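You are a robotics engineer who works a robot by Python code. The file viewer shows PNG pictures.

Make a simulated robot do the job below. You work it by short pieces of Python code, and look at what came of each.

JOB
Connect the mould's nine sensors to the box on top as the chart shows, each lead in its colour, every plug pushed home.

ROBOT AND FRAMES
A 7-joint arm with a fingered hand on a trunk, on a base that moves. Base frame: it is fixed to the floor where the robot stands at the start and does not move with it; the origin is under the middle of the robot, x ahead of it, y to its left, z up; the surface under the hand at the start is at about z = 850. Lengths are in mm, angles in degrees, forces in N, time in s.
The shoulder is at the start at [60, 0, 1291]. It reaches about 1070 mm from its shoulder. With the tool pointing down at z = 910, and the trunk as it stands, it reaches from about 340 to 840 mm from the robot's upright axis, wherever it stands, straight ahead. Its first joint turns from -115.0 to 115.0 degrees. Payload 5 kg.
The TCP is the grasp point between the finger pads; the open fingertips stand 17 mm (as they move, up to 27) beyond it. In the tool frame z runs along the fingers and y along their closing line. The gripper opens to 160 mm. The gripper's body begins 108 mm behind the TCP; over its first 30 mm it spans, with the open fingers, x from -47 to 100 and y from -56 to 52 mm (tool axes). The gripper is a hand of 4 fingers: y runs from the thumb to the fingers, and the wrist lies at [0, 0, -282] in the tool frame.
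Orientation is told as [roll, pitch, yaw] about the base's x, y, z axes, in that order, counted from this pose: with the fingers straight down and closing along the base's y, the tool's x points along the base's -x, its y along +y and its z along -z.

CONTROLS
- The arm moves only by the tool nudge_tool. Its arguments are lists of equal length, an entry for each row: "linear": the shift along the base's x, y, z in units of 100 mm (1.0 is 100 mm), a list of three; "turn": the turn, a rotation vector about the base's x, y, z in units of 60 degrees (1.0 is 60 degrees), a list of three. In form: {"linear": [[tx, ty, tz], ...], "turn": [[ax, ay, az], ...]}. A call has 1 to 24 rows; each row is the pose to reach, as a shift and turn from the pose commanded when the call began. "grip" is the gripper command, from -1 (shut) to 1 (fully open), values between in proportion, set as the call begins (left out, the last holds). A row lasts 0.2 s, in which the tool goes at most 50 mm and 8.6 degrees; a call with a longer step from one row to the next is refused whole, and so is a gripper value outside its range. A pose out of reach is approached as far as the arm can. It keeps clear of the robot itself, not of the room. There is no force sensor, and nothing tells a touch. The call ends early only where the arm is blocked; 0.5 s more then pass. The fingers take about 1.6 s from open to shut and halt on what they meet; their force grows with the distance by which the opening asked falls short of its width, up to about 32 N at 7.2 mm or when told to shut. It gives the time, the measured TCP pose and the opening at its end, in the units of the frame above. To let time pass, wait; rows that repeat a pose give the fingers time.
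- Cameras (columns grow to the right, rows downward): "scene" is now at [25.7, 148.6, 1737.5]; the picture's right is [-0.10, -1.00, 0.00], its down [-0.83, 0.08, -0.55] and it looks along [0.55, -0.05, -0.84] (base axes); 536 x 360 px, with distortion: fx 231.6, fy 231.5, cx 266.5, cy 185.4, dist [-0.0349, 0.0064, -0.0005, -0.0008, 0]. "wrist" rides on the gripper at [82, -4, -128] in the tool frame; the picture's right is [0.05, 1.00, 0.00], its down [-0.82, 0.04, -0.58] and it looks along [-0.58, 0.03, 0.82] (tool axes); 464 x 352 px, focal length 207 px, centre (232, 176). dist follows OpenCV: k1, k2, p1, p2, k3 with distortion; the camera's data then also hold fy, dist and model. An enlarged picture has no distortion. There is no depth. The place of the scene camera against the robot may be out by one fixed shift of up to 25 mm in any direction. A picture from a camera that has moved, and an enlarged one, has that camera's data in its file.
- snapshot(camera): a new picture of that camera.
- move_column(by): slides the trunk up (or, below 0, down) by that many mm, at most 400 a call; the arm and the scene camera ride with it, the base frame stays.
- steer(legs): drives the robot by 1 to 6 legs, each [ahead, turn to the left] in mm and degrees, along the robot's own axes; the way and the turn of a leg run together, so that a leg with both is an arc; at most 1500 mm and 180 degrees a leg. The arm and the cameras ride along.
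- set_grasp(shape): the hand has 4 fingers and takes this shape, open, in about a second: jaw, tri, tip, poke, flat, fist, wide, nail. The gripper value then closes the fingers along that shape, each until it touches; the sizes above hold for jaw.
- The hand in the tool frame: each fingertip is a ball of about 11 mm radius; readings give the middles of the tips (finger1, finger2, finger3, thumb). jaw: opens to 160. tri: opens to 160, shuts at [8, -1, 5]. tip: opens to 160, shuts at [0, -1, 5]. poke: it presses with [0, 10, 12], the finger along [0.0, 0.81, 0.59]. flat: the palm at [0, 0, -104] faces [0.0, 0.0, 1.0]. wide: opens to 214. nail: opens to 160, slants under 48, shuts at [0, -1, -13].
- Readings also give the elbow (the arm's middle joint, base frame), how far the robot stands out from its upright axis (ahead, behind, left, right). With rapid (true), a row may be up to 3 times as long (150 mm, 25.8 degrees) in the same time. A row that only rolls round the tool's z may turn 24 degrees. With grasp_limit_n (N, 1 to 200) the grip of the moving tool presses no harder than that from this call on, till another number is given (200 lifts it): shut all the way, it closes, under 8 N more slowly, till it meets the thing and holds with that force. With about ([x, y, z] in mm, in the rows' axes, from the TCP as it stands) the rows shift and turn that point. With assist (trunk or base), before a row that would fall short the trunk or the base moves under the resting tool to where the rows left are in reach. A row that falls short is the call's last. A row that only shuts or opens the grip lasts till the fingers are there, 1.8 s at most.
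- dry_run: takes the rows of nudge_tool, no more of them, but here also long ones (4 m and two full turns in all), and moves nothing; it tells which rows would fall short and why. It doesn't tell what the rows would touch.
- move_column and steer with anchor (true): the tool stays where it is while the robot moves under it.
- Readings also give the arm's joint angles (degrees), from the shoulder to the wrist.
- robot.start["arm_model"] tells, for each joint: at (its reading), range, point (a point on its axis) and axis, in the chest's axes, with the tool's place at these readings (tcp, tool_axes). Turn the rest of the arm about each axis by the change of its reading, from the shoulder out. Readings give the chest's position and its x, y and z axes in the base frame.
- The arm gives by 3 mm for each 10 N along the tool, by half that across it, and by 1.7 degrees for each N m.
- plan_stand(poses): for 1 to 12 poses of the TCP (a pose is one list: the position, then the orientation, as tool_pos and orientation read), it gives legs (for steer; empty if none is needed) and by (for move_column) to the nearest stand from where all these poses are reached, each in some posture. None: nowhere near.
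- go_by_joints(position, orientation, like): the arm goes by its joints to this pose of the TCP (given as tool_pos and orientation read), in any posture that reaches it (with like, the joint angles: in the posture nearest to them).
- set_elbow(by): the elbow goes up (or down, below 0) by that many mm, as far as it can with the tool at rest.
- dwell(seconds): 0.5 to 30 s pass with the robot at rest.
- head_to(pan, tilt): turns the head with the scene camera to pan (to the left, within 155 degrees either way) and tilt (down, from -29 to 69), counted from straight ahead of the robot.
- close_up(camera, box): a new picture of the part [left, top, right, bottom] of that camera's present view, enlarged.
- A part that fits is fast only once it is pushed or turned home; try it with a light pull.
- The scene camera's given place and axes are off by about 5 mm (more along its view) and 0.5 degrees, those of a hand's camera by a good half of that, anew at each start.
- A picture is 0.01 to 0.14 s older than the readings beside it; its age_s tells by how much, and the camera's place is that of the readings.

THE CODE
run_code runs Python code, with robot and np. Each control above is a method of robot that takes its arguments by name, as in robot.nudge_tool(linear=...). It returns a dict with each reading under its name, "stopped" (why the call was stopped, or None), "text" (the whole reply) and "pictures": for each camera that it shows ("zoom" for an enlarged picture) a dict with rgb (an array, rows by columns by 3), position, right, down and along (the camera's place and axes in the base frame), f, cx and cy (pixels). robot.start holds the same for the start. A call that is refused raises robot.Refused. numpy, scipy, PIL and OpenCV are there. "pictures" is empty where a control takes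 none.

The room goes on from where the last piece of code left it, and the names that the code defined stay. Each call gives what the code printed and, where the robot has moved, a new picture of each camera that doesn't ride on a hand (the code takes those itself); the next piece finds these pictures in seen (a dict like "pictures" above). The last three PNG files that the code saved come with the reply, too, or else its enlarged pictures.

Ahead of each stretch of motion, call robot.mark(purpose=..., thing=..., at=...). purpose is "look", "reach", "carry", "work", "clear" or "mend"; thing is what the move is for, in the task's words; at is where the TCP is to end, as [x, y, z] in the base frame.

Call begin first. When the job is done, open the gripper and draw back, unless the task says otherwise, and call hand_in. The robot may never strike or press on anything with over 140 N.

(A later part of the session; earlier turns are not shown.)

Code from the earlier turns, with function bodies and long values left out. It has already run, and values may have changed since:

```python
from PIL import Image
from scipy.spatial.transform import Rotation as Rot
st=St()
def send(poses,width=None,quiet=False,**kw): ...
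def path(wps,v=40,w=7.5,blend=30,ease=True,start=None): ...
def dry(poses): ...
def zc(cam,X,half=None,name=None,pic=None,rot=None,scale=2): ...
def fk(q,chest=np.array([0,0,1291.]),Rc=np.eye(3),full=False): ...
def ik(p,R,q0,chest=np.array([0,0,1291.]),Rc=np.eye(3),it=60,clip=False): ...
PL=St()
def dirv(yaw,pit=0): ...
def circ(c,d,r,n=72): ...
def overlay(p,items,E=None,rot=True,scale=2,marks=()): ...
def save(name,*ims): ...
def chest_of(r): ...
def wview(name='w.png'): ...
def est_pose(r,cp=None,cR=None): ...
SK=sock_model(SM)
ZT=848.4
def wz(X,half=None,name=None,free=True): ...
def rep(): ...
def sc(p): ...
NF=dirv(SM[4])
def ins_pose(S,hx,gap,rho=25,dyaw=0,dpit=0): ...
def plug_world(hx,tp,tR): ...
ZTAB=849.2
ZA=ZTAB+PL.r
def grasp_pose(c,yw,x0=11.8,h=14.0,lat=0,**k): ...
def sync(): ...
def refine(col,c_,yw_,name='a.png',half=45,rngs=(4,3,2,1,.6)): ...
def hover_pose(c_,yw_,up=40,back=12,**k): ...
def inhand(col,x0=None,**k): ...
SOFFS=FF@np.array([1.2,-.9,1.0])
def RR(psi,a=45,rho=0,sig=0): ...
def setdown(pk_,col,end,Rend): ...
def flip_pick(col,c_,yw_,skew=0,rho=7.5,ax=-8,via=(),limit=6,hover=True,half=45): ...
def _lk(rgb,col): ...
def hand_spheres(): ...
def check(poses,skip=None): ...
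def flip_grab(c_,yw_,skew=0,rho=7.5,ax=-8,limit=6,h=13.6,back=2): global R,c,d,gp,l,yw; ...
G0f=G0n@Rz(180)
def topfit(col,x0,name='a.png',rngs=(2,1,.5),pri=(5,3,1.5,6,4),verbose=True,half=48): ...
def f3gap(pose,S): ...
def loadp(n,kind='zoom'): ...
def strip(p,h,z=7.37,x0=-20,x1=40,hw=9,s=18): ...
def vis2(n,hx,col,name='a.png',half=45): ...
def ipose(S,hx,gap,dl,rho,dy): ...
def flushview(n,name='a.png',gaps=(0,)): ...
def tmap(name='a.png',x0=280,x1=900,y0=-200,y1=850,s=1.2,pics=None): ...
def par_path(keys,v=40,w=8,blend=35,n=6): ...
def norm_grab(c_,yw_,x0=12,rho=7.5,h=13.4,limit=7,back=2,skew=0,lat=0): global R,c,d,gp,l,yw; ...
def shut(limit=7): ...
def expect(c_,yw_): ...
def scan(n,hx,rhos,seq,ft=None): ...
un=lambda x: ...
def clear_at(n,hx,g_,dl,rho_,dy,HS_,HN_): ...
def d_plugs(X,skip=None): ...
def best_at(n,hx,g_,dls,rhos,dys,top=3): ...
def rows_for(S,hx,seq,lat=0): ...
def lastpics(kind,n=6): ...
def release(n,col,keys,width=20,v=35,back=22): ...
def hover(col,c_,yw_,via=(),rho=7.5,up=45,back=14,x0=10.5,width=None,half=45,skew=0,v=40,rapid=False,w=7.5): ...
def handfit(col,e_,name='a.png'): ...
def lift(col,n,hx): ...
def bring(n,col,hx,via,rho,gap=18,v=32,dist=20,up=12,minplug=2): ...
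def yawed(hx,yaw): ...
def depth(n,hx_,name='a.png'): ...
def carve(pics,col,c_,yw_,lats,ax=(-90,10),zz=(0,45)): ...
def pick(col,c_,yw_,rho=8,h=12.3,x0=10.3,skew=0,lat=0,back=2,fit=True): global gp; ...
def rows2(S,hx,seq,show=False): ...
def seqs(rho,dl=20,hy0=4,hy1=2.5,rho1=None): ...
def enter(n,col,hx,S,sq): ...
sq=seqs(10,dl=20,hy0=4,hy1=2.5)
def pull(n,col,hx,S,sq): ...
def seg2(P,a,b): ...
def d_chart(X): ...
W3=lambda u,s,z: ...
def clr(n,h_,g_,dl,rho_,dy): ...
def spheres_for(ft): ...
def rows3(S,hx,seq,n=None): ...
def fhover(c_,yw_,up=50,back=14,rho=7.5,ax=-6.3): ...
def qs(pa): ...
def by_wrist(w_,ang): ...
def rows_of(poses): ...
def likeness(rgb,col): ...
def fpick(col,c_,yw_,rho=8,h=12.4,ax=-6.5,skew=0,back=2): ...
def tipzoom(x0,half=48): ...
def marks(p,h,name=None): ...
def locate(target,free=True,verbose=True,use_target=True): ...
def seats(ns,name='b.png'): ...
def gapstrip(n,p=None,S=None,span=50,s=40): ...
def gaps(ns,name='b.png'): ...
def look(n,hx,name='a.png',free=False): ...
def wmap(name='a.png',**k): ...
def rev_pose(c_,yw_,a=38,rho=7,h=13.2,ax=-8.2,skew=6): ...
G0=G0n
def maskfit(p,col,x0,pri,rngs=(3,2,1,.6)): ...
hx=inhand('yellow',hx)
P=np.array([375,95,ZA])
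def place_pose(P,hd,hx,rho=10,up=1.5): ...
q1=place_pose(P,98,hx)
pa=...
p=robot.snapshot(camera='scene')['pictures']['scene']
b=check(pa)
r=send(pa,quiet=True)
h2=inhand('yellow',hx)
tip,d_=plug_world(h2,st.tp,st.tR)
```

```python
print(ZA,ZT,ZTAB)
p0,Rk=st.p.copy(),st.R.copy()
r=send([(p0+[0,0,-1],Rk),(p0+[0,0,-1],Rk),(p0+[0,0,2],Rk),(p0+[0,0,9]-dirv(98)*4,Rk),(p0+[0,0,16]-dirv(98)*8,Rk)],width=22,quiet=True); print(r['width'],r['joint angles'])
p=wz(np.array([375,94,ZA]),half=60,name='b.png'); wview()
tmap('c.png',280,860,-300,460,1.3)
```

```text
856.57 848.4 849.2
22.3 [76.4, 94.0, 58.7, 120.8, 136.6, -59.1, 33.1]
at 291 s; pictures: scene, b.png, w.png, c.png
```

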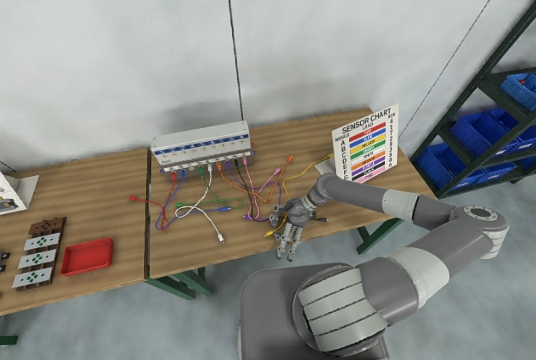

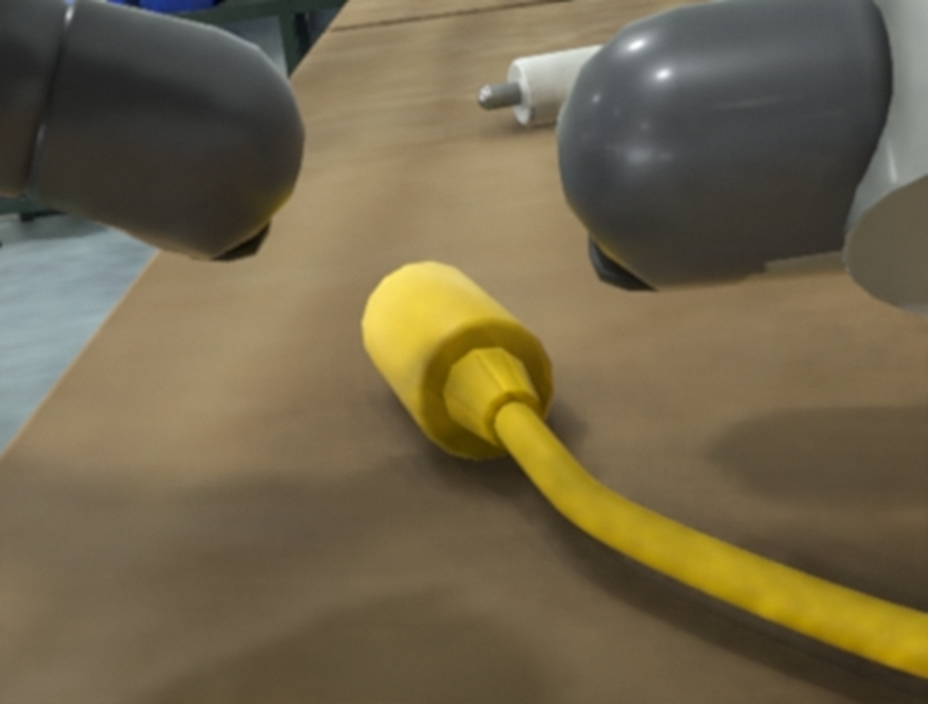

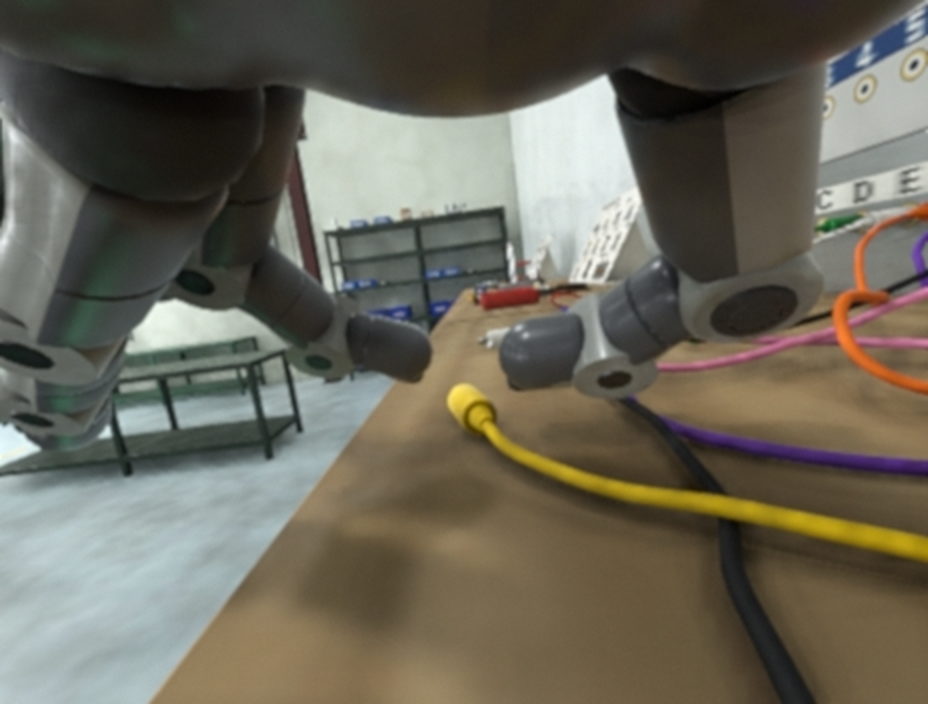

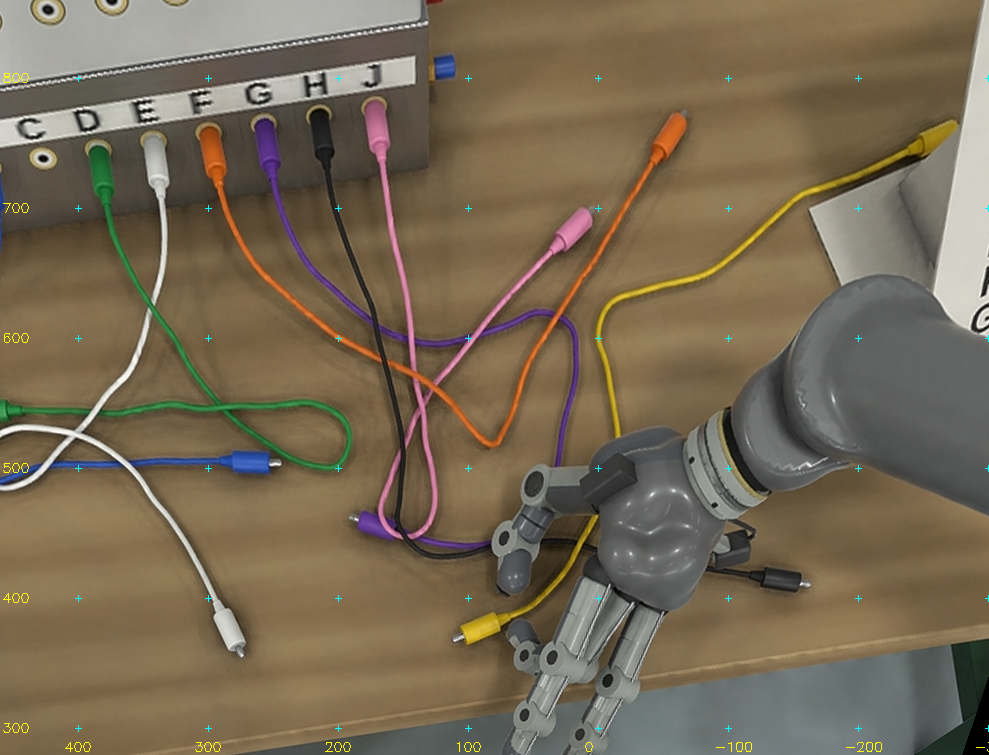

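```python
cy,ywy=refine('yellow',np.array([375,92,ZA]),113,half=50)
g=grasp_pose(cy,ywy,x0=10.3,h=12.3,gam=0,rho=8)
pa=path([(g[0]-dirv(ywy)*2+[0,0,13],g[1])],v=18,w=6,ease=False)+[g]
b=check(pa); print(qs(pa)[-1], g[0]+g[1]@[0,0,-282])
```

```text
yellow at [375.2  91.  856.6] 112.8 moved [-1.   0.2  0. ] res 0.27 100 | free [ 1.  -0.2 -0.3] 113.0 0.14
clearance {'table': (2.0, 'th', 3), 'mould': (261.3, 'th', 2), 'chart': (115.6, 'wrist', 3), 'plugs': (230.2, 'th', 2)} rows 4 | every row is in reach
[ 69.1  96.9  59.5 114.1 140.1 -69.3  25.6] [ 478.5  -93.  1053.5]
at 291 s; pictures: scene, a.png
```

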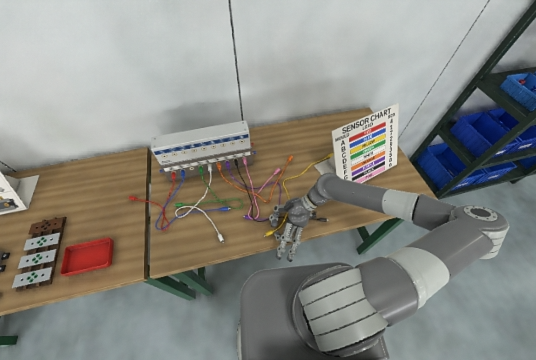

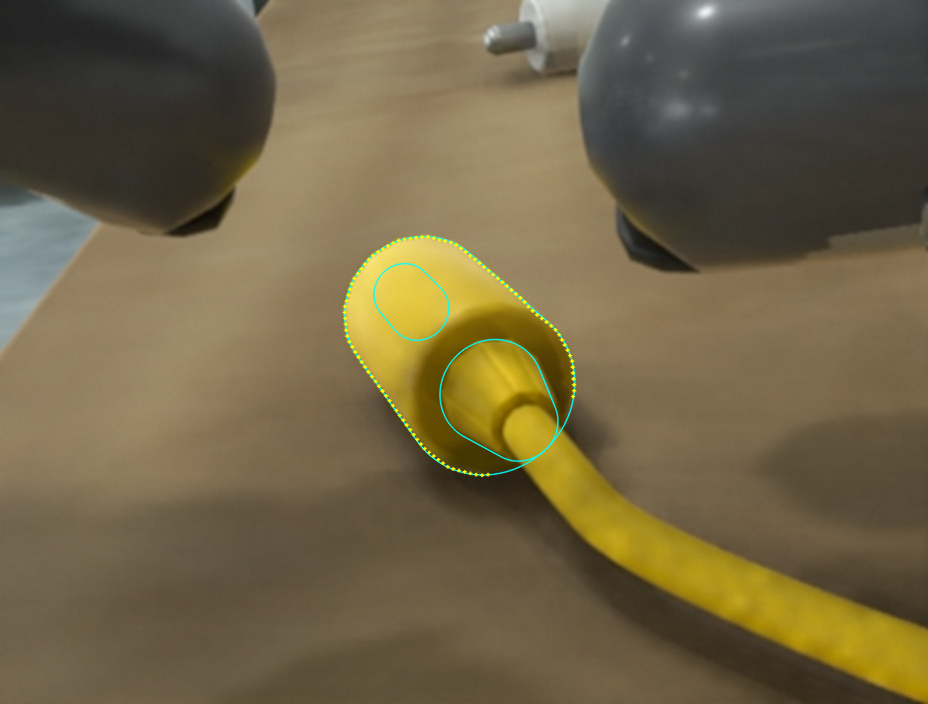

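```python
keep=st.last; st.last=dict(keep); st.last['fingertips']=[[30.1,94.4,4.9],[-0.3,12.3,-10.8],[-29.4,94.5,5.8],[-0.1,-18.4,-13.5]]
for x0_ in (10,11.5,13):
    print('x0',x0_); best_at('C',np.array([x0_,-3,-.8,0,0]),-.3,[0,3,6,10,15,20],range(-14,21,2),[0,2,4,6,8],top=4)
st.last=keep
```

```text
x0 10
-0.3 (3.1, 20, -8, 4, {'f1': 30.1, 'f2': 3.4, 'f3': 3.6, 'th': 3.1}, 10.8)
-0.3 (2.8, 15, -6, 4, {'f1': 27.6, 'f2': 2.9, 'f3': 4.3, 'th': 2.8}, 8.7)
-0.3 (2.7, 15, -8, 4, {'f1': 29.9, 'f2': 2.7, 'f3': 2.8, 'th': 3.8}, 8.7)
-0.3 (2.6, 6, -4, 4, {'f1': 25.0, 'f2': 2.6, 'f3': 4.0, 'th': 2.7}, 5.4)
x0 11.5
-0.3 (3.8, 20, -4, 2, {'f1': 25.0, 'f2': 3.8, 'f3': 7.4, 'th': 3.8}, 8.9)
-0.3 (3.7, 15, -6, 4, {'f1': 28.1, 'f2': 4.4, 'f3': 4.2, 'th': 3.7}, 10.2)
-0.3 (3.6, 20, -6, 2, {'f1': 27.3, 'f2': 3.6, 'f3': 5.6, 'th': 4.6}, 8.9)
-0.3 (3.6, 20, 2, 0, {'f1': 17.6, 'f2': 3.8, 'f3': 14.4, 'th': 3.6}, 5.5)
x0 13
-0.3 (5.1, 20, -6, 2, {'f1': 28.0, 'f2': 5.1, 'f3': 5.6, 'th': 5.8}, 10.4)
-0.3 (5.1, 20, -4, 2, {'f1': 25.6, 'f2': 5.3, 'f3': 7.4, 'th': 5.1}, 10.4)
-0.3 (5.0, 20, 2, 0, {'f1': 18.3, 'f2': 5.1, 'f3': 14.4, 'th': 5.0}, 7.0)
-0.3 (4.8, 15, -4, 2, {'f1': 25.6, 'f2': 4.8, 'f3': 6.3, 'th': 5.2}, 8.4)
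at 291 s; pictures: none, as the robot has not moved
```

```python
robot.mark(purpose='mend',thing='yellow plug, pinch it square',at=list(map(float,g[0])))
hx=pick('yellow',cy,ywy,rho=8,h=12.3,x0=10.5)
```

```text
clearance {'table': (1.7, 'th', 5), 'mould': (261.3, 'th', 2), 'chart': (114.8, 'wrist', 5), 'plugs': (230.2, 'th', 2)} rows 6 | every row is in reach
off [0.3 0.1 1.6] rot [-0.0, -0.09, -0.01]
tips [[-42.1, 128.6, 15.8], [-19.3, 24.3, 20.1], [1.2, 121.6, 57.4], [-20.5, -20.8, 15.6]]
before closing: expected [10.3 -4.3 -0.2 -0.  -0.2] seen [12.9 -4.  -0.2  1.3 -0.1] 0.29 100
off [0.  1.  1.9] rot [0.03, 0.08, -0.13]
tips [[-40.2, 129.3, 14.7], [-17.0, 16.7, 17.8], [2.7, 122.4, 56.9], [-18.4, -14.0, 15.6]]
w 6.4
in hand [13.93, -2.33, -0.39, 2.51, 0.44] sd [0.4, 0.04, 0.08, 0.18, 0.13] res 0.13 39 17 34
at 293 s; pictures: scene, a.png, b.png, c.png
```

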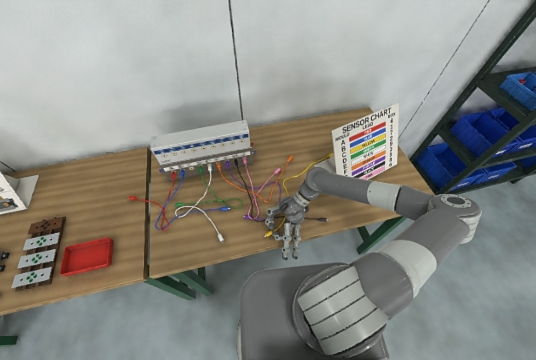

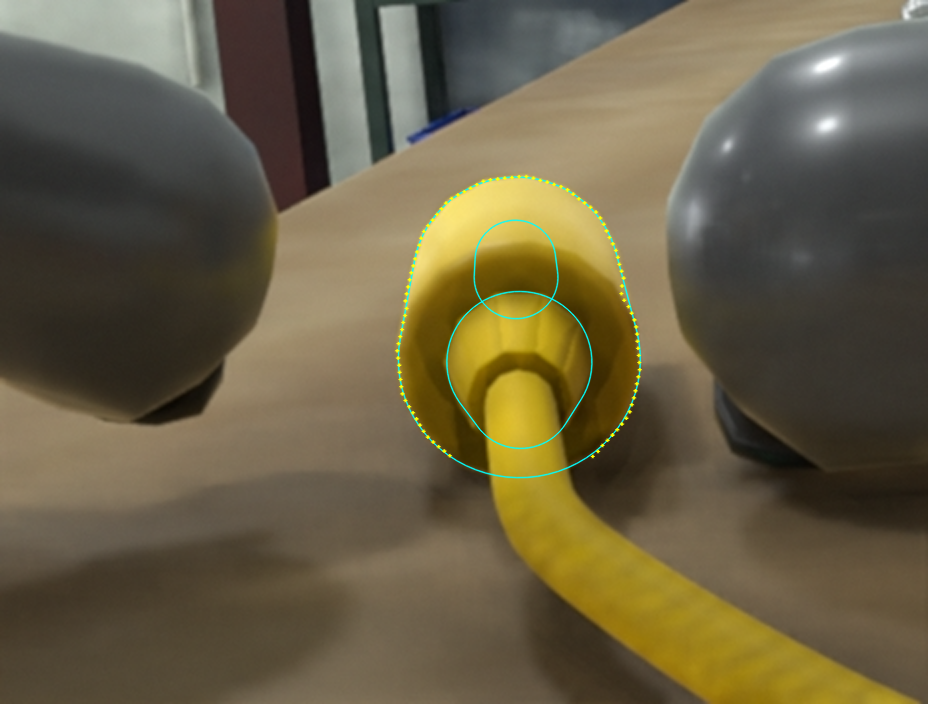

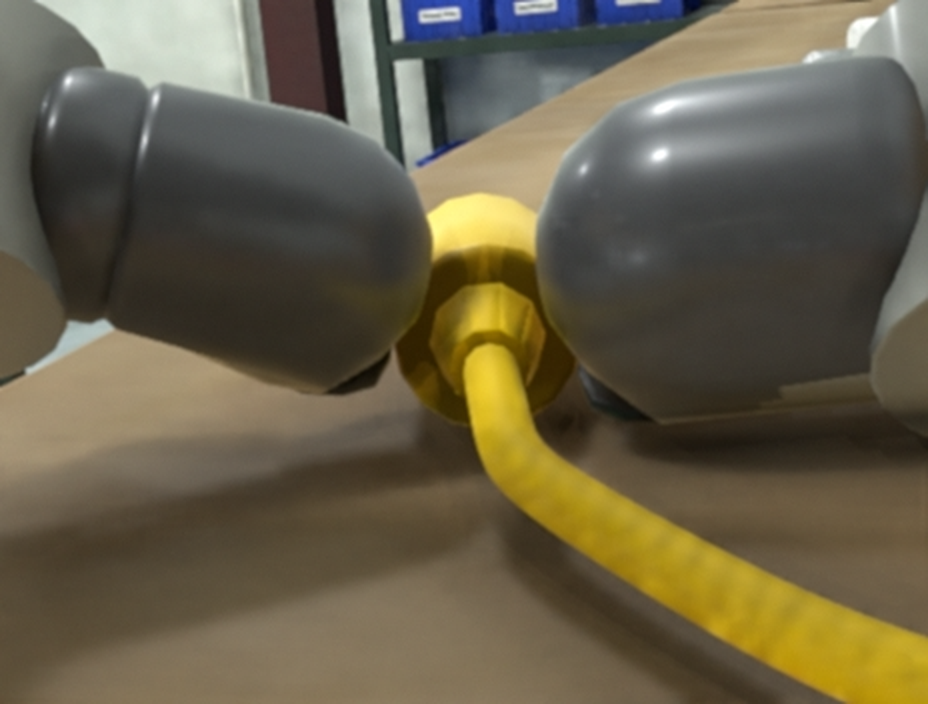

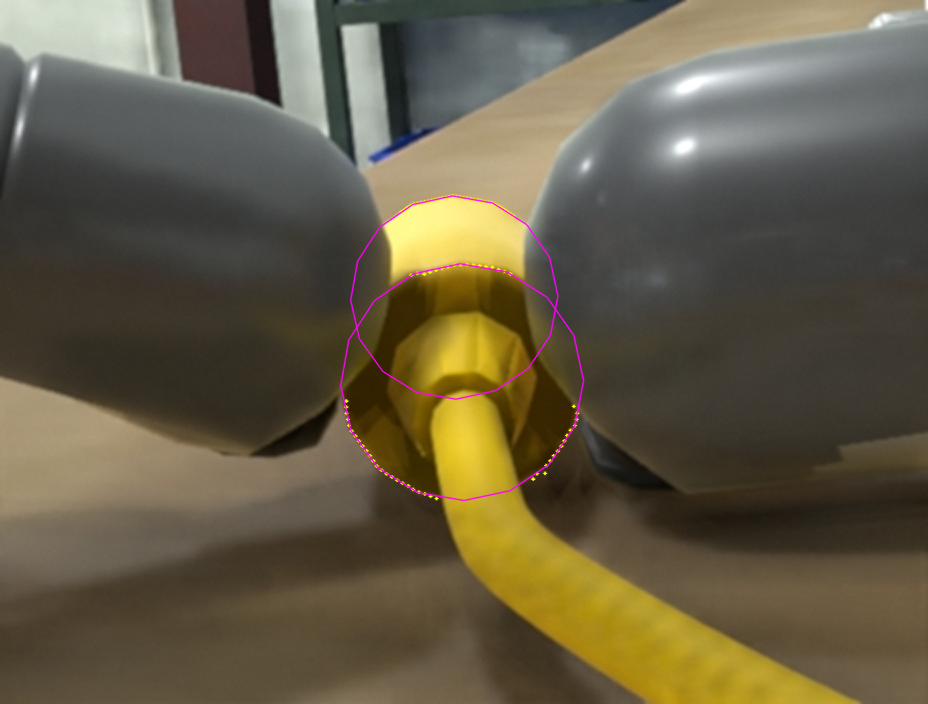

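```python
hx=lift('yellow','C',hx)
tmap('c.png',280,860,-320,560,1.1)
```

```text
w 6.1 [[29.9, 95.0, 4.2], [-0.8, 11.3, -12.2], [-29.8, 98.3, 2.8], [-0.4, -17.9, -13.3]]
in hand [14.02, -2.83, -0.15, 2.54, 0.17] sd [0.43, 0.05, 0.09, 0.26, 0.15] res 0.13 44 12 25
at 294 s; pictures: scene, a.png, c.png
```

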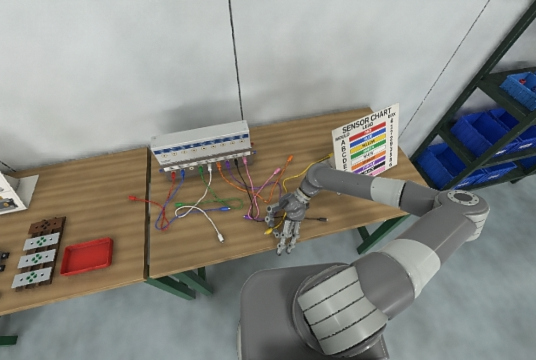

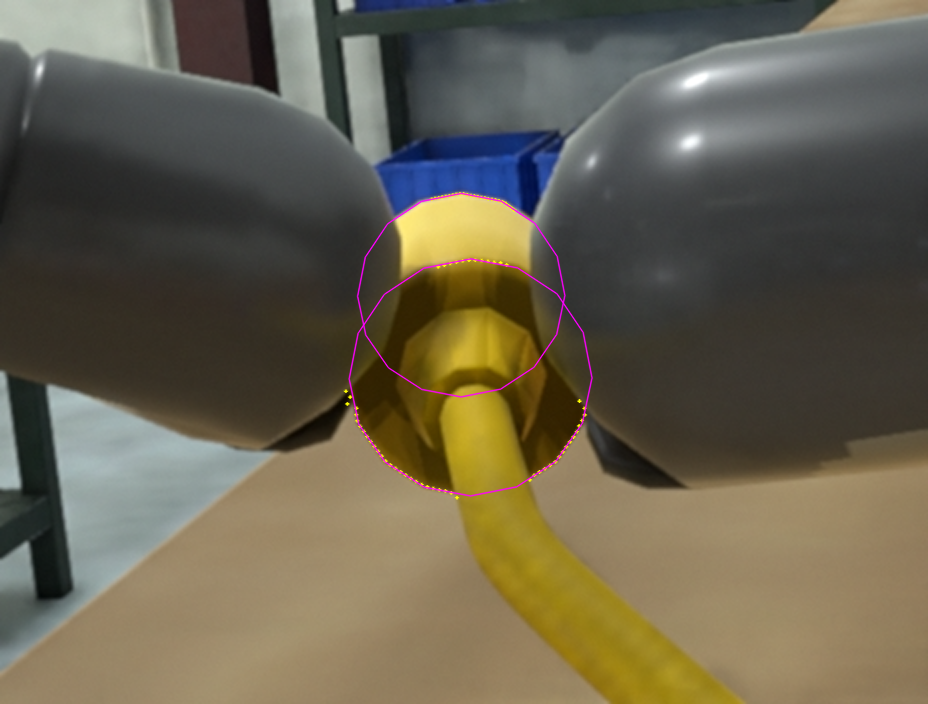

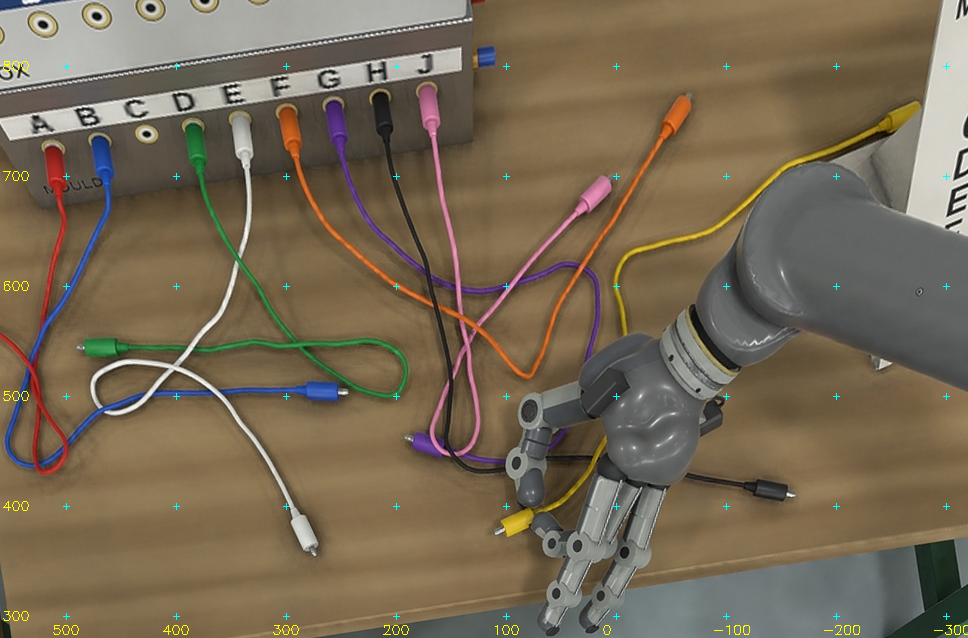

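```python
print(SOFFS, PL.L, PL.pin)
for x0_ in (12,14):
    h_=hx.copy(); h_[0]=x0_; print('x0',x0_); best_at('C',h_,-.3,[0,3,6,10,15,20],range(-14,21,2),[2,4,6,8,10],top=4)
    best_at('C',h_,-.3,[0],range(-14,21,2),[2,4,6,8,10],top=3)
    best_at('C',h_,10,[0],range(-14,21,2),[2,4,6,8,10],top=2)
# the plug seen from the head, against the fingertips
p=sc(zc('scene',st.p,half=22,name='b.png'))
sync(); tip,d_=plug_world(hx,st.tp,st.tR); c_=tip-d_*(PL.L/2+PL.pin)
save('b.png',overlay(p,[(c_,d_)],None,marks=[circ(st.tp+st.tR@np.array(t),p['along'],11) for t in st.last['fingertips']]))
```

```text
[ 1.3 -0.7  1. ] 27.6 10.0
x0 12
-0.3 (4.9, 15, -10, 6, {'f1': 32.2, 'f2': 5.1, 'f3': 4.9, 'th': 5.2}, 12.2)
-0.3 (4.7, 20, -12, 6, {'f1': 34.6, 'f2': 5.8, 'f3': 4.7, 'th': 5.5}, 14.5)
-0.3 (4.6, 10, -8, 6, {'f1': 29.9, 'f2': 4.6, 'f3': 5.2, 'th': 4.9}, 10.1)
-0.3 (4.6, 20, -10, 6, {'f1': 32.2, 'f2': 5.9, 'f3': 5.7, 'th': 4.6}, 14.5)
-0.3 (3.9, 0, -6, 6, {'f1': 27.8, 'f2': 3.9, 'f3': 4.4, 'th': 5.0}, 6.4)
-0.3 (3.9, 0, -6, 8, {'f1': 29.1, 'f2': 5.3, 'f3': 3.9, 'th': 4.2}, 9.9)
-0.3 (3.8, 0, -4, 6, {'f1': 25.7, 'f2': 4.7, 'f3': 5.7, 'th': 3.8}, 6.4)
10 (10.0, 0, 2, 4, {'f1': 25.9, 'f2': 14.2, 'f3': 11.5, 'th': 10.0}, 13.2)
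10 (9.5, 0, 0, 4, {'f1': 27.4, 'f2': 13.5, 'f3': 9.5, 'th': 10.7}, 13.2)
x0 14
-0.3 (6.5, 20, -8, 4, {'f1': 29.7, 'f2': 6.6, 'f3': 7.5, 'th': 6.5}, 13.1)
-0.3 (6.3, 20, -10, 4, {'f1': 32.1, 'f2': 6.5, 'f3': 6.3, 'th': 7.3}, 13.1)
-0.3 (6.1, 15, -6, 4, {'f1': 27.4, 'f2': 6.2, 'f3': 8.1, 'th': 6.1}, 10.8)
-0.3 (6.0, 20, -2, 2, {'f1': 21.9, 'f2': 6.0, 'f3': 13.4, 'th': 6.1}, 9.6)
-0.3 (4.9, 0, -4, 6, {'f1': 26.8, 'f2': 6.4, 'f3': 5.6, 'th': 4.9}, 8.4)
-0.3 (4.3, 0, -6, 6, {'f1': 28.9, 'f2': 5.7, 'f3': 4.3, 'th': 6.0}, 8.4)
-0.3 (4.2, 0, -6, 4, {'f1': 27.6, 'f2': 4.3, 'f3': 4.8, 'th': 7.0}, 4.9)
10 (11.5, 0, 2, 4, {'f1': 27.4, 'f2': 16.0, 'f3': 11.5, 'th': 11.8}, 15.2)
10 (11.3, 0, 4, 4, {'f1': 26.2, 'f2': 16.7, 'f3': 13.7, 'th': 11.3}, 15.2)
at 294 s; pictures: b.png
```

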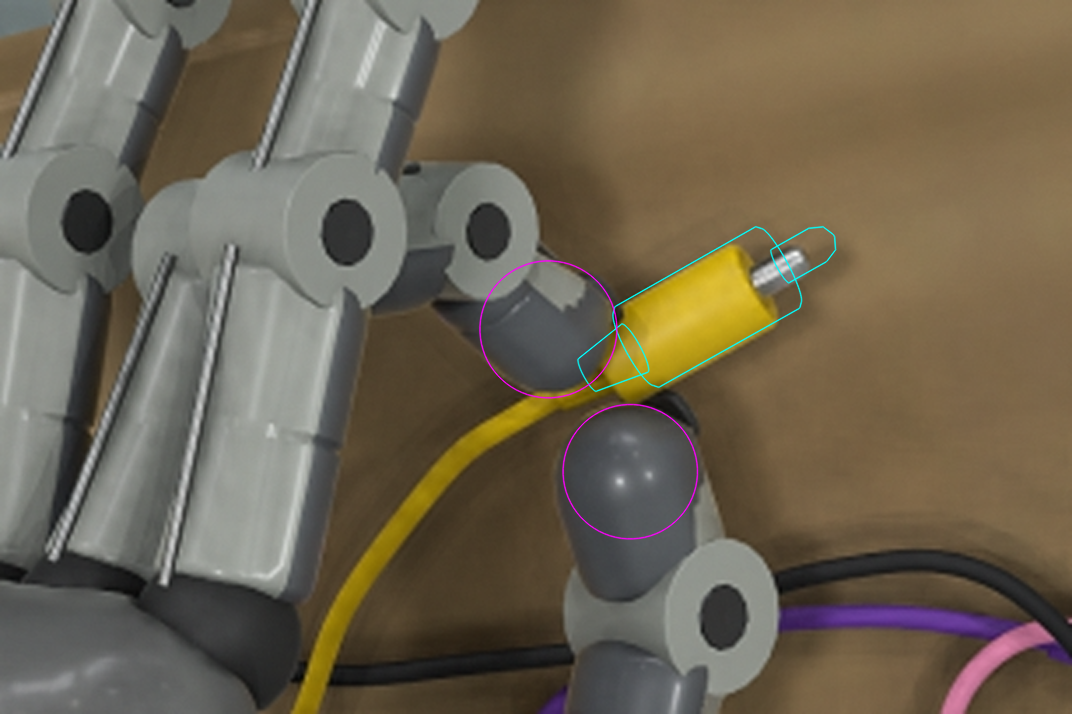

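```python
CAMH=G0@np.array([82,-4,-128.]); print(CAMH)
def along_ray(h,x0):
    h=np.array(h,float); s=(x0-CAMH[0])/(h[0]-CAMH[0]); h[:3]=CAMH+(h[:3]-CAMH)*s; return h
hy_=along_ray(hx,9.6); print(hy_)
best_at('C',hy_,-.3,[0,3,6,10,15,20],range(-14,21,1),[2,4,5,6,7,8,10],top=5)
for dl in (0,5,10): best_at('C',hy_,-.3,[dl],range(-14,21,1),[2,4,5,6,7,8,10],top=2)
best_at('C',hy_,7,[0],range(-14,21,2),[2,4,6,8,10],top=2)
```

```text
[-148.5   -4.    32.5]
[ 9.6 -2.9  0.7  2.5  0.2]
-0.3 (3.7, 20, -14, 7, {'f1': 37.1, 'f2': 3.7, 'f3': 3.7, 'th': 3.8}, 13.6)
-0.3 (3.3, 15, -12, 8, {'f1': 35.0, 'f2': 3.7, 'f3': 3.4, 'th': 3.3}, 13.1)
-0.3 (3.3, 20, -14, 8, {'f1': 37.6, 'f2': 4.4, 'f3': 3.3, 'th': 3.4}, 15.3)
-0.3 (3.2, 15, -13, 8, {'f1': 36.2, 'f2': 3.6, 'f3': 3.2, 'th': 3.9}, 13.1)
-0.3 (3.2, 20, -13, 7, {'f1': 35.9, 'f2': 3.7, 'f3': 3.9, 'th': 3.2}, 13.6)
-0.3 (2.7, 0, -7, 10, {'f1': 30.9, 'f2': 4.0, 'f3': 2.7, 'th': 2.7}, 10.9)
-0.3 (2.5, 0, -7, 8, {'f1': 29.2, 'f2': 2.5, 'f3': 3.3, 'th': 3.1}, 7.5)
-0.3 (2.8, 5, -8, 8, {'f1': 30.3, 'f2': 2.8, 'f3': 3.6, 'th': 2.8}, 9.2)
-0.3 (2.6, 5, -9, 8, {'f1': 31.3, 'f2': 2.6, 'f3': 3.2, 'th': 3.4}, 9.2)
-0.3 (3.1, 10, -10, 8, {'f1': 32.5, 'f2': 3.1, 'f3': 3.5, 'th': 3.1}, 11.0)
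-0.3 (3.0, 10, -11, 8, {'f1': 33.7, 'f2': 3.0, 'f3': 3.2, 'th': 3.7}, 11.0)
7 (6.5, 0, -2, 4, {'f1': 26.0, 'f2': 7.7, 'f3': 7.2, 'th': 6.5}, 7.8)
7 (5.7, 0, -4, 4, {'f1': 28.0, 'f2': 7.1, 'f3': 5.7, 'th': 7.4}, 7.8)
at 294 s; pictures: none, as the robot has not moved
```

```python
for dl in (0,3,6,10,15,20): best_at('C',hy_,-9.6,[dl],range(-14,21,1),[2,4,5,6,7,8,9,10,12],top=2)
best_at('C',hy_,-3,[0],range(-14,21,1),[2,4,6,8,10],top=3)
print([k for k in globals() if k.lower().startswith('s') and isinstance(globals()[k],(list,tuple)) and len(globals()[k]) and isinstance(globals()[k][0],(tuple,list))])
print(sq)
```

```text
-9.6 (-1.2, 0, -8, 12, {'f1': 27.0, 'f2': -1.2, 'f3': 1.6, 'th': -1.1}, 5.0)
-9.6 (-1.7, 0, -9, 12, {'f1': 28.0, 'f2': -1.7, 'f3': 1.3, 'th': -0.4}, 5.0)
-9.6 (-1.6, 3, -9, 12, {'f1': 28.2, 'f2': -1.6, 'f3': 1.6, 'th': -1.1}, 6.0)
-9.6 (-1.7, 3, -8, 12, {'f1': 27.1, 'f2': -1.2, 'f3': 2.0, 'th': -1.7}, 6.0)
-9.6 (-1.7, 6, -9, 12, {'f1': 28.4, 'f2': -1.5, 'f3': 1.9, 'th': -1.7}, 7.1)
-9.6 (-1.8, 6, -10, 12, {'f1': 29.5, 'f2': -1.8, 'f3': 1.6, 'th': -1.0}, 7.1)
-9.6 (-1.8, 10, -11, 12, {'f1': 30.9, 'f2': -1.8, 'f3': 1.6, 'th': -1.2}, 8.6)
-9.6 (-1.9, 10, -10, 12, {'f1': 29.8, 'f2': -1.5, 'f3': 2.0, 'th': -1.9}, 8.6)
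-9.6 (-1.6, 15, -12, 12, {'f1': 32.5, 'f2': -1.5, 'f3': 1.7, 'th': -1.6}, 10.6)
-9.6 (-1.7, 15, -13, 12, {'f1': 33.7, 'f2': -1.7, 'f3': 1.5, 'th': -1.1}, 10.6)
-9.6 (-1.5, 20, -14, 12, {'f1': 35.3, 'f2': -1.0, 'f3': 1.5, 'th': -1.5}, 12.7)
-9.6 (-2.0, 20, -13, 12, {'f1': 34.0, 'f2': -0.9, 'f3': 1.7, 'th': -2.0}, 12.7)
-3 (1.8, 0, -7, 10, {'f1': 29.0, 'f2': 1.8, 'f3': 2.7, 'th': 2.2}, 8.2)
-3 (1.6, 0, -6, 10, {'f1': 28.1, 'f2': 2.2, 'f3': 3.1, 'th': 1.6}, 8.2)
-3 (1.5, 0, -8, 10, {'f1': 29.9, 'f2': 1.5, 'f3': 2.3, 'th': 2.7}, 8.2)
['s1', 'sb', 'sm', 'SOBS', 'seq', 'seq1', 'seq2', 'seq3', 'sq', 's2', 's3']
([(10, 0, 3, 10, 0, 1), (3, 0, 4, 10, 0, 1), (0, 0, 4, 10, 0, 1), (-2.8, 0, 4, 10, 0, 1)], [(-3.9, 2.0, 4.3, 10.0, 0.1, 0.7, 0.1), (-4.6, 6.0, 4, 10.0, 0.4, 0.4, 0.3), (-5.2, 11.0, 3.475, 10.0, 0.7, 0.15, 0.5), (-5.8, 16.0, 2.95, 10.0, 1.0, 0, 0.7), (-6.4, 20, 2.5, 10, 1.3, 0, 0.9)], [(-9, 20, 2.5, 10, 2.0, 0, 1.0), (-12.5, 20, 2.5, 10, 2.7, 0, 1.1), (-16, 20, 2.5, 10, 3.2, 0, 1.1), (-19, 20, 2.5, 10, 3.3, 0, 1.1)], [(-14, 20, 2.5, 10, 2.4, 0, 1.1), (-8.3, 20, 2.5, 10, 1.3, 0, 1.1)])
at 294 s; pictures: none, as the robot has not moved
```

```python
HS_,HN_=hand_spheres()
def bestsq(n,h0,dls,rhos,hys,top=4,g_=-9.6):
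    sg=-1 if G0 is G0f else 1; res=[]
    for dl in dls:
        for rho_ in rhos:
            for hy in hys:
                o=clr(n,yawed(h0,-sg*hy),g_,dl,rho_,0); res.append((min(o['f1'],o['f2'],o['f3'],o['th'],o['m']-1),dl,rho_,hy,o))
    res.sort(key=lambda r:-r[0])
    for r in res[:top]: print(r)
for dl in (0,5,10,20,30): bestsq('C',hy_,[dl],range(-20,12,1),[0,2,3,4,5,6,7,8,10],top=2)
print()
for dl in (-5,-10): bestsq('C',hy_,[dl],range(-20,12,1),[0,2,3,4,5,6,7,8,10,12],top=2)
```

```text
(-2.1, 0, -5, 10, {'f1': 26.6, 'f2': -1.8, 'f3': 8.5, 'th': -2.1, 'm': 6.7, 't': 21.5})
(-2.3, 0, -6, 10, {'f1': 27.6, 'f2': -2.3, 'f3': 8.1, 'th': -1.5, 'm': 6.7, 't': 19.9})
(-2.5, 5, -5, 10, {'f1': 27.8, 'f2': -2.3, 'f3': 8.7, 'th': -2.5, 'm': 8.3, 't': 18.5})
(-2.8, 5, -6, 10, {'f1': 28.8, 'f2': -2.8, 'f3': 8.2, 'th': -1.8, 'm': 8.3, 't': 16.9})
(-2.8, 10, -5, 10, {'f1': 28.9, 'f2': -2.6, 'f3': 8.7, 'th': -2.8, 'm': 9.9, 't': 15.6})
(-2.9, 10, -6, 10, {'f1': 30.0, 'f2': -2.9, 'f3': 8.3, 'th': -2.1, 'm': 9.9, 't': 14.1})
(-1.3, 20, -20, 10, {'f1': 50.0, 'f2': -1.3, 'f3': 10.7, 'th': 4.8, 'm': 13.2, 't': -11.1})
(-1.5, 20, -19, 10, {'f1': 48.8, 'f2': -1.5, 'f3': 10.0, 'th': 4.2, 'm': 13.2, 't': -9.8})
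(1.7, 30, -20, 10, {'f1': 52.4, 'f2': 1.7, 'f3': 12.0, 'th': 3.5, 'm': 16.4, 't': -14.7})
(1.3, 30, -19, 10, {'f1': 51.1, 'f2': 1.3, 'f3': 11.2, 'th': 3.0, 'm': 16.4, 't': -13.4})

(-1.3, -5, -7, 12, {'f1': 29.1, 'f2': -1.3, 'f3': 7.8, 'th': -0.7, 'm': 8.7, 't': 22.0})
(-1.3, -5, -6, 12, {'f1': 28.2, 'f2': -0.7, 'f3': 8.1, 'th': -1.3, 'm': 8.7, 't': 23.5})
(-0.5, -10, -7, 12, {'f1': 27.9, 'f2': -0.5, 'f3': 7.7, 'th': -0.2, 'm': 7.1, 't': 25.6})
(-0.7, -10, -6, 10, {'f1': 25.3, 'f2': -0.7, 'f3': 7.7, 'th': -0.6, 'm': 3.6, 't': 26.5})
at 294 s; pictures: none, as the robot has not moved
```

```python
via=[([430,170,945],RR(85,45,6)),([540,335,950],RR(35,45,0))]
p1,R1=ins_pose(SK['C']+SOFFS,hy_,18,rho=-3,dyaw=5)
pa=path([(np.array(a,float),b) for a,b in via]+[(p1-NF*20+[0,0,12],R1),(p1,R1)],v=32,w=7,blend=40)
b=check(pa); print(qs(pa)[::3].round(0)); print(dry(pa[:24])[:600])
```

```text
clearance {'table': (14.7, 'f1', 0), 'mould': (20.6, 'f3', 16), 'chart': (127.1, 'arm', 0), 'plugs': (6.5, 'f3', 16)} rows 17 | every row is in reach
[[  70.   94.   62.  118.  141.  -67.   29.]
 [  68.   89.   64.  127.  127.  -42.   49.]
 [  56.   82.   61.  134.   71.  -23.  115.]
 [  49.  103.   71.  134.   52.  -61.  158.]
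 [  32.  132.   87.  124.   46. -100.  172.]
 [   0.  148.  121.  103.   28. -110.  172.]]
every row is in reach
fingertips at the last pose, as now bent (base frame): [[604.0, 487.0, 885.0], [629.0, 409.0, 922.0], [644.0, 501.0, 928.0], [634.0, 380.0, 925.0]]
at 294 s; pictures: scene
```

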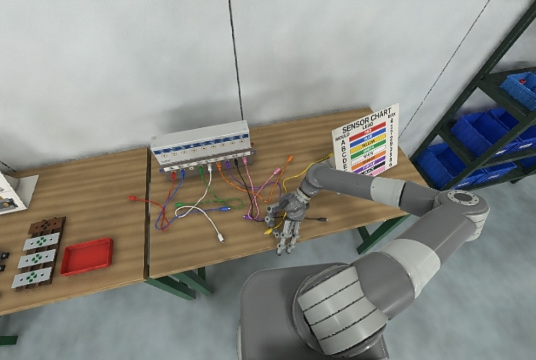

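```python
print([ (j['at'],j['range']) for j in robot.start['arm_model']['joints']] if 'joints' in robot.start['arm_model'] else robot.start['arm_model'])
for i,(p_,R_,r_) in enumerate(st.log):
    if i%5==0 or i>len(st.log)-25: print(i,round(r_['time']) if 'time' in r_ else '',p_.round(0),np.round(r_['joint angles']).astype(int).tolist(),np.round(r_['elbow']).astype(int).tolist(),np.round(r_['orientation']).astype(int).tolist())
d_=robot.dry_run(**dict(zip(('linear','turn'),rows_of(pa)))); print(d_.keys()); print(d_['text'])
```

```text
{'at': [-9.1, 4.64, 36.52, 114.15, -23.47, 73.17, -63.4], 'range': [[-112.0, 112.0], [-18.0, 155.0], [-147.0, 147.0], [2.0, 147.0], [-164.0, 164.0], [-164.0, 164.0], [-172.0, 172.0]], 'point': [[60.0, -0.2, -99.9], [60.0, -0.2, 0.1], [69.2, 1.3, 115.7], [118.4, 32.9, 383.1], [208.5, 126.3, 359.3], [369.7, 299.1, 234.5], [369.7, 299.2, 164.5]], 'axis': [[0.0, 0.0001, -1.0], [-0.1581, 0.9874, 0.0001], [0.0799, 0.0126, 0.9967], [-0.7127, 0.6998, 0.0482], [0.6032, 0.6466, -0.4669], [-0.3878, 0.7745, -0.4997], [0.0, 0.0006, -1.0]], 'slides': [False, False, False, False, False, False, False], 'tcp': [369.7, 299.3, -47.3], 'tool_axes': [[-1.0, -0.0001, 0.0], [-0.0001, 1.0, 0.0006], [0.0, 0.0006, -1.0]]}
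0  [ 420.  -40. 1180.] [14, -1, 7, 130, -16, 60, -113] [90, -3, 1677] [0, 0, 0]
5  [649.  -1. 908.] [49, 64, 41, 109, -17, 8, -148] [315, -253, 1437] [6, -35, 38]
10  [651. 114. 916.] [31, 58, 35, 114, -4, -8, -127] [368, -157, 1469] [9, -35, 27]
15  [673.  81. 857.] [47, 78, 45, 106, -15, -8, -142] [339, -261, 1340] [13, -44, 28]
20  [652. 484. 918.] [-4, 82, 54, 95, 46, -60, -112] [444, 56, 1324] [34, -41, -17]
25  [662. 485. 918.] [-4, 82, 54, 94, 47, -58, -113] [439, 60, 1326] [34, -40, -17]
30  [ 545.  400. 1010.] [-2, 61, 61, 107, 102, -71, -124] [406, 47, 1463] [10, -25, -18]
35  [534. 335. 857.] [-18, 74, 37, 111, 77, -86, -84] [414, 137, 1371] [10, -46, -20]
40  [651. 442. 915.] [-8, 79, 44, 100, 41, -73, -95] [436, 81, 1339] [35, -52, -21]
45  [662. 445. 916.] [-10, 83, 44, 98, 41, -85, -89] [435, 93, 1310] [43, -58, -30]
50  [655. 138. 905.] [33, 72, 47, 122, 32, -56, -118] [396, -180, 1384] [18, -44, -11]
55  [646. 146. 908.] [28, 72, 48, 122, 42, -66, -114] [404, -156, 1384] [15, -44, -15]
60  [594. 711. 861.] [-40, 96, 57, 45, 72, -55, 1] [330, 273, 1232] [11, 44, -137]
65  [607. 366. 856.] [-23, 84, 45, 77, 104, -97, 70] [407, 180, 1306] [11, 44, 160]
70  [606. 399. 887.] [-24, 81, 47, 78, 103, -97, 67] [398, 187, 1319] [10, 45, 165]
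75  [595. 376. 889.] [-27, 83, 46, 71, 115, -104, 75] [395, 199, 1315] [11, 45, 151]
80  [665. 322. 914.] [-4, 74, 47, 101, 72, -80, 46] [436, 53, 1369] [18, 45, -162]
85  [676. 322. 915.] [-7, 82, 37, 103, 48, -102, 73] [441, 68, 1313] [39, 69, -135]
90  [624. 248. 858.] [41, 100, 67, 90, -67, 42, -150] [368, -222, 1210] [15, -44, 66]
95  [597. 251. 889.] [12, 65, 22, 98, -115, -38, -26] [418, -66, 1421] [15, -44, 67]
100  [666. 363. 915.] [-44, 57, -8, 101, 48, -23, -102] [312, 237, 1468] [-4, -42, 17]
105  [669. 364. 916.] [-50, 66, -9, 104, 56, -58, -87] [299, 280, 1413] [-21, -61, 32]
110  [678. -28. 881.] [15, 60, -4, 105, -60, -50, -45] [402, -98, 1452] [11, -44, 25]
115  [712. 170. 918.] [-5, 67, 8, 115, 18, -82, -58] [431, 39, 1409] [35, -64, -21]
120  [491. 143. 856.] [-2, 64, -10, 104, -94, -68, -47] [426, 9, 1426] [14, -44, 86]
125  [684. 240. 915.] [-19, 54, 2, 113, 8, -40, -67] [378, 108, 1481] [14, -45, 3]
130  [640. 110. 985.] [-1, 41, -3, 124, -41, -43, -50] [343, 5, 1555] [11, -44, 22]
135  [656. 281. 914.] [-47, 56, -16, 111, 35, -30, -80] [302, 240, 1480] [-4, -44, 12]
140  [681. 284. 915.] [-42, 57, -13, 108, 28, -33, -80] [323, 222, 1469] [-6, -46, 20]
145  [ 463. -415.  855.] [11, 64, -19, 111, 77, -32, 87] [416, -81, 1425] [12, 44, 109]
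150  [689. 202. 914.] [-20, 54, 4, 112, 35, -37, 85] [378, 115, 1489] [2, 44, -171]
152  [696. 203. 914.] [-20, 53, 2, 110, 34, -30, 80] [375, 116, 1491] [3, 41, -170]
153  [694. 203. 914.] [-20, 53, 2, 110, 35, -30, 81] [374, 119, 1493] [3, 41, -170]
154  [694. 203. 914.] [-20, 53, 2, 110, 35, -30, 81] [374, 118, 1492] [3, 41, -170]
155  [ 650.    0. 1010.] [-38, 41, -29, 119, 100, -14, 42] [292, 159, 1560] [7, 38, 155]
156  [844. -89. 897.] [-7, 74, -4, 58, 143, -48, 15] [441, 46, 1356] [9, 38, 135]
157  [850. -96. 855.] [-5, 81, -2, 51, 140, -50, 16] [448, 33, 1313] [9, 38, 134]
158  [850. -96. 854.] [-5, 81, -1, 50, 141, -52, 15] [450, 33, 1308] [10, 38, 135]
159  [845. -87. 887.] [-6, 76, -1, 57, 140, -50, 17] [441, 41, 1347] [9, 38, 134]
160  [533. -25. 861.] [-8, 64, 8, 93, 152, -70, 74] [421, 60, 1425] [14, 37, 92]
161  [533. -25. 861.] [-8, 64, 8, 93, 152, -70, 74] [421, 60, 1425] [14, 37, 92]
162  [539. -46. 901.] [75, 94, 67, 98, 152, -67, 32] [195, -360, 1249] [14, -44, 70]
163  [532. -46. 854.] [70, 95, 64, 94, 147, -70, 27] [226, -350, 1244] [9, -39, 84]
164  [532. -49. 854.] [70, 94, 64, 94, 147, -70, 27] [226, -350, 1244] [9, -38, 84]
165  [494. -27. 858.] [79, 96, 63, 104, 144, -61, 31] [166, -369, 1231] [13, -44, 71]
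166  [494. -27. 858.] [80, 96, 63, 105, 144, -60, 31] [162, -370, 1230] [12, -44, 71]
167  [491. -30. 871.] [71, 96, 65, 96, 153, -79, 22] [217, -352, 1236] [11, -44, 92]
168  [492. -27. 856.] [70, 98, 65, 93, 152, -80, 21] [224, -345, 1225] [11, -44, 94]
169  [492. -27. 855.] [69, 98, 65, 93, 153, -81, 22] [228, -342, 1225] [12, -44, 94]
170  [490. -17. 876.] [72, 96, 65, 99, 151, -75, 24] [209, -354, 1236] [11, -44, 89]
171  [376.  81. 860.] [76, 96, 57, 120, 134, -58, 33] [188, -361, 1233] [14, -44, 88]
172  [377.  73. 876.] [76, 94, 59, 121, 137, -59, 33] [184, -367, 1246] [14, -44, 88]
173  [376.  80. 856.] [69, 97, 60, 114, 140, -70, 26] [230, -346, 1226] [11, -45, 105]
174  [375.  81. 855.] [69, 97, 60, 114, 140, -70, 26] [227, -347, 1225] [11, -44, 105]
175  [375.  81. 881.] [70, 94, 62, 117, 142, -70, 27] [229, -348, 1243] [12, -44, 105]
dict_keys(['stopped', 'text', 'every row is in reach', 'fingertips at the last pose, as now bent (base frame)', 'pictures'])
every row is in reach
fingertips at the last pose, as now bent (base frame): [[604.0, 487.0, 885.0], [629.0, 409.0, 922.0], [644.0, 501.0, 928.0], [634.0, 380.0, 925.0]]
at 294 s; pictures: scene
```

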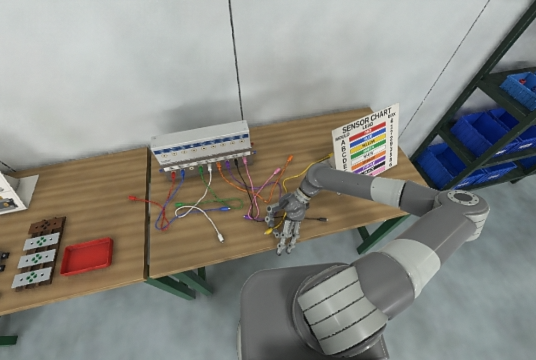

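```python
ck=chest_of(st.last)
pf,Rf=ipose(SK['C']+SOFFS,yawed(hy_,-7),-10,0,-5,0)
from scipy.optimize import least_squares
def ik_fix(p,R,q0,j,val):
    idx=[i for i in range(7) if i!=j]
    def f(x):
        q=np.zeros(7); q[idx]=x; q[j]=val; o=fk(q,**ck); return np.r_[(o[0]-p)/5,Rot.from_matrix(o[1]@R.T).as_rotvec(degrees=True)]
    s=least_squares(f,np.array(q0,float)[idx]); q=np.zeros(7); q[idx]=s.x; q[j]=val; return q,np.linalg.norm(s.fun)
for sgn in (1,-1):
    q=np.array([-30,57,0,101,30,-30,-80.])
    for q3 in range(0,sgn*150,sgn*12):
        q,e=ik_fix(pf,Rf,q,2,q3); el=ik(pf,Rf,q,it=1,clip=False,**ck)[2]
        print(q.round(0),round(e,2),np.round(el),'| alt',(q[4]+180).round(0),(-q[5]).round(0),(q[6]+180).round(0),'| +360',(q[6]+360).round(0))
```

```text
[ -42.   60.    0.   96.   63.  -30. -119.] 0.0 [ 324.  235. 1455.] | alt 243.0 30.0 61.0 | +360 241.0
[ -32.   60.   12.   96.   66.  -38. -126.] 0.0 [ 356.  197. 1450.] | alt 246.0 38.0 54.0 | +360 234.0
[ -23.   63.   24.   96.   67.  -46. -132.] 0.0 [ 386.  156. 1436.] | alt 247.0 46.0 48.0 | +360 228.0
[ -14.   68.   36.   96.   67.  -55. -137.] 0.0 [ 413.  114. 1410.] | alt 247.0 55.0 43.0 | +360 223.0
[  -6.   75.   48.   96.   66.  -64. -143.] 0.0 [ 434.   69. 1369.] | alt 246.0 64.0 37.0 | +360 217.0
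[   1.   84.   60.   96.   63.  -75. -149.] 0.0 [ 447.   27. 1311.] | alt 243.0 75.0 31.0 | +360 211.0
[   7.   97.   72.   96.   59.  -85. -157.] 0.0 [ 444.   -6. 1236.] | alt 239.0 85.0 23.0 | +360 203.0
[  10.  110.   84.   96.   53.  -94. -166.] 0.0 [ 422.  -21. 1153.] | alt 233.0 94.0 14.0 | +360 194.0
[  10.  124.   96.   96.   45. -100. -176.] 0.0 [ 385.  -15. 1081.] | alt 225.0 100.0 4.0 | +360 184.0
[   7.  135.  108.   96.   37. -102. -185.] 0.0 [ 345.    5. 1028.] | alt 217.0 102.0 -5.0 | +360 175.0
[   1.  143.  120.   96.   30. -103. -194.] 0.0 [309.  30. 996.] | alt 210.0 103.0 -14.0 | +360 166.0
[  -6.  148.  132.   96.   24. -102. -201.] 0.0 [280.  53. 977.] | alt 204.0 102.0 -21.0 | +360 159.0
[ -14.  152.  144.   96.   19. -101. -207.] 0.0 [257.  74. 966.] | alt 199.0 101.0 -27.0 | +360 153.0
[ -42.   60.    0.   96.   63.  -30. -119.] 0.0 [ 324.  235. 1455.] | alt 243.0 30.0 61.0 | +360 241.0
[ -51.   60.  -12.   96.   57.  -22. -109.] 0.0 [ 289.  271. 1450.] | alt 237.0 22.0 71.0 | +360 251.0
[-60.  63. -24.  96.  43. -15. -89.] 0.0 [ 253.  306. 1436.] | alt 223.0 15.0 91.0 | +360 271.0
[-69.  68. -36.  96.   7. -11. -46.] 0.0 [ 213.  337. 1410.] | alt 187.0 11.0 134.0 | +360 314.0
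[-77.  75. -48.  96. -34. -15.   7.] 0.0 [ 172.  364. 1369.] | alt 146.0 15.0 187.0 | +360 367.0
[-84.  84. -60.  96. -47. -25.  38.] 0.0 [ 131.  382. 1311.] | alt 133.0 25.0 218.0 | +360 398.0
[-90.  97. -72.  96. -47. -38.  58.] 0.0 [  98.  383. 1236.] | alt 133.0 38.0 238.0 | +360 418.0
[-93. 110. -84.  96. -40. -51.  74.] 0.0 [  81.  363. 1154.] | alt 140.0 51.0 254.0 | +360 434.0
[-93. 124. -96.  96. -31. -64.  89.] 0.0 [  82.  325. 1081.] | alt 149.0 64.0 269.0 | +360 449.0
[ -90.  135. -108.   96.  -23.  -73.  101.] 0.0 [  98.  283. 1029.] | alt 157.0 73.0 281.0 | +360 461.0
[ -84.  143. -120.   96.  -15.  -80.  111.] 0.0 [118. 245. 996.] | alt 165.0 80.0 291.0 | +360 471.0
[ -77.  148. -132.   96.   -9.  -85.  119.] 0.0 [138. 213. 977.] | alt 171.0 85.0 299.0 | +360 479.0
[ -69.  152. -144.   96.   -4.  -89.  125.] 0.0 [156. 187. 966.] | alt 176.0 89.0 305.0 | +360 485.0
at 294 s; pictures: none, as the robot has not moved
```

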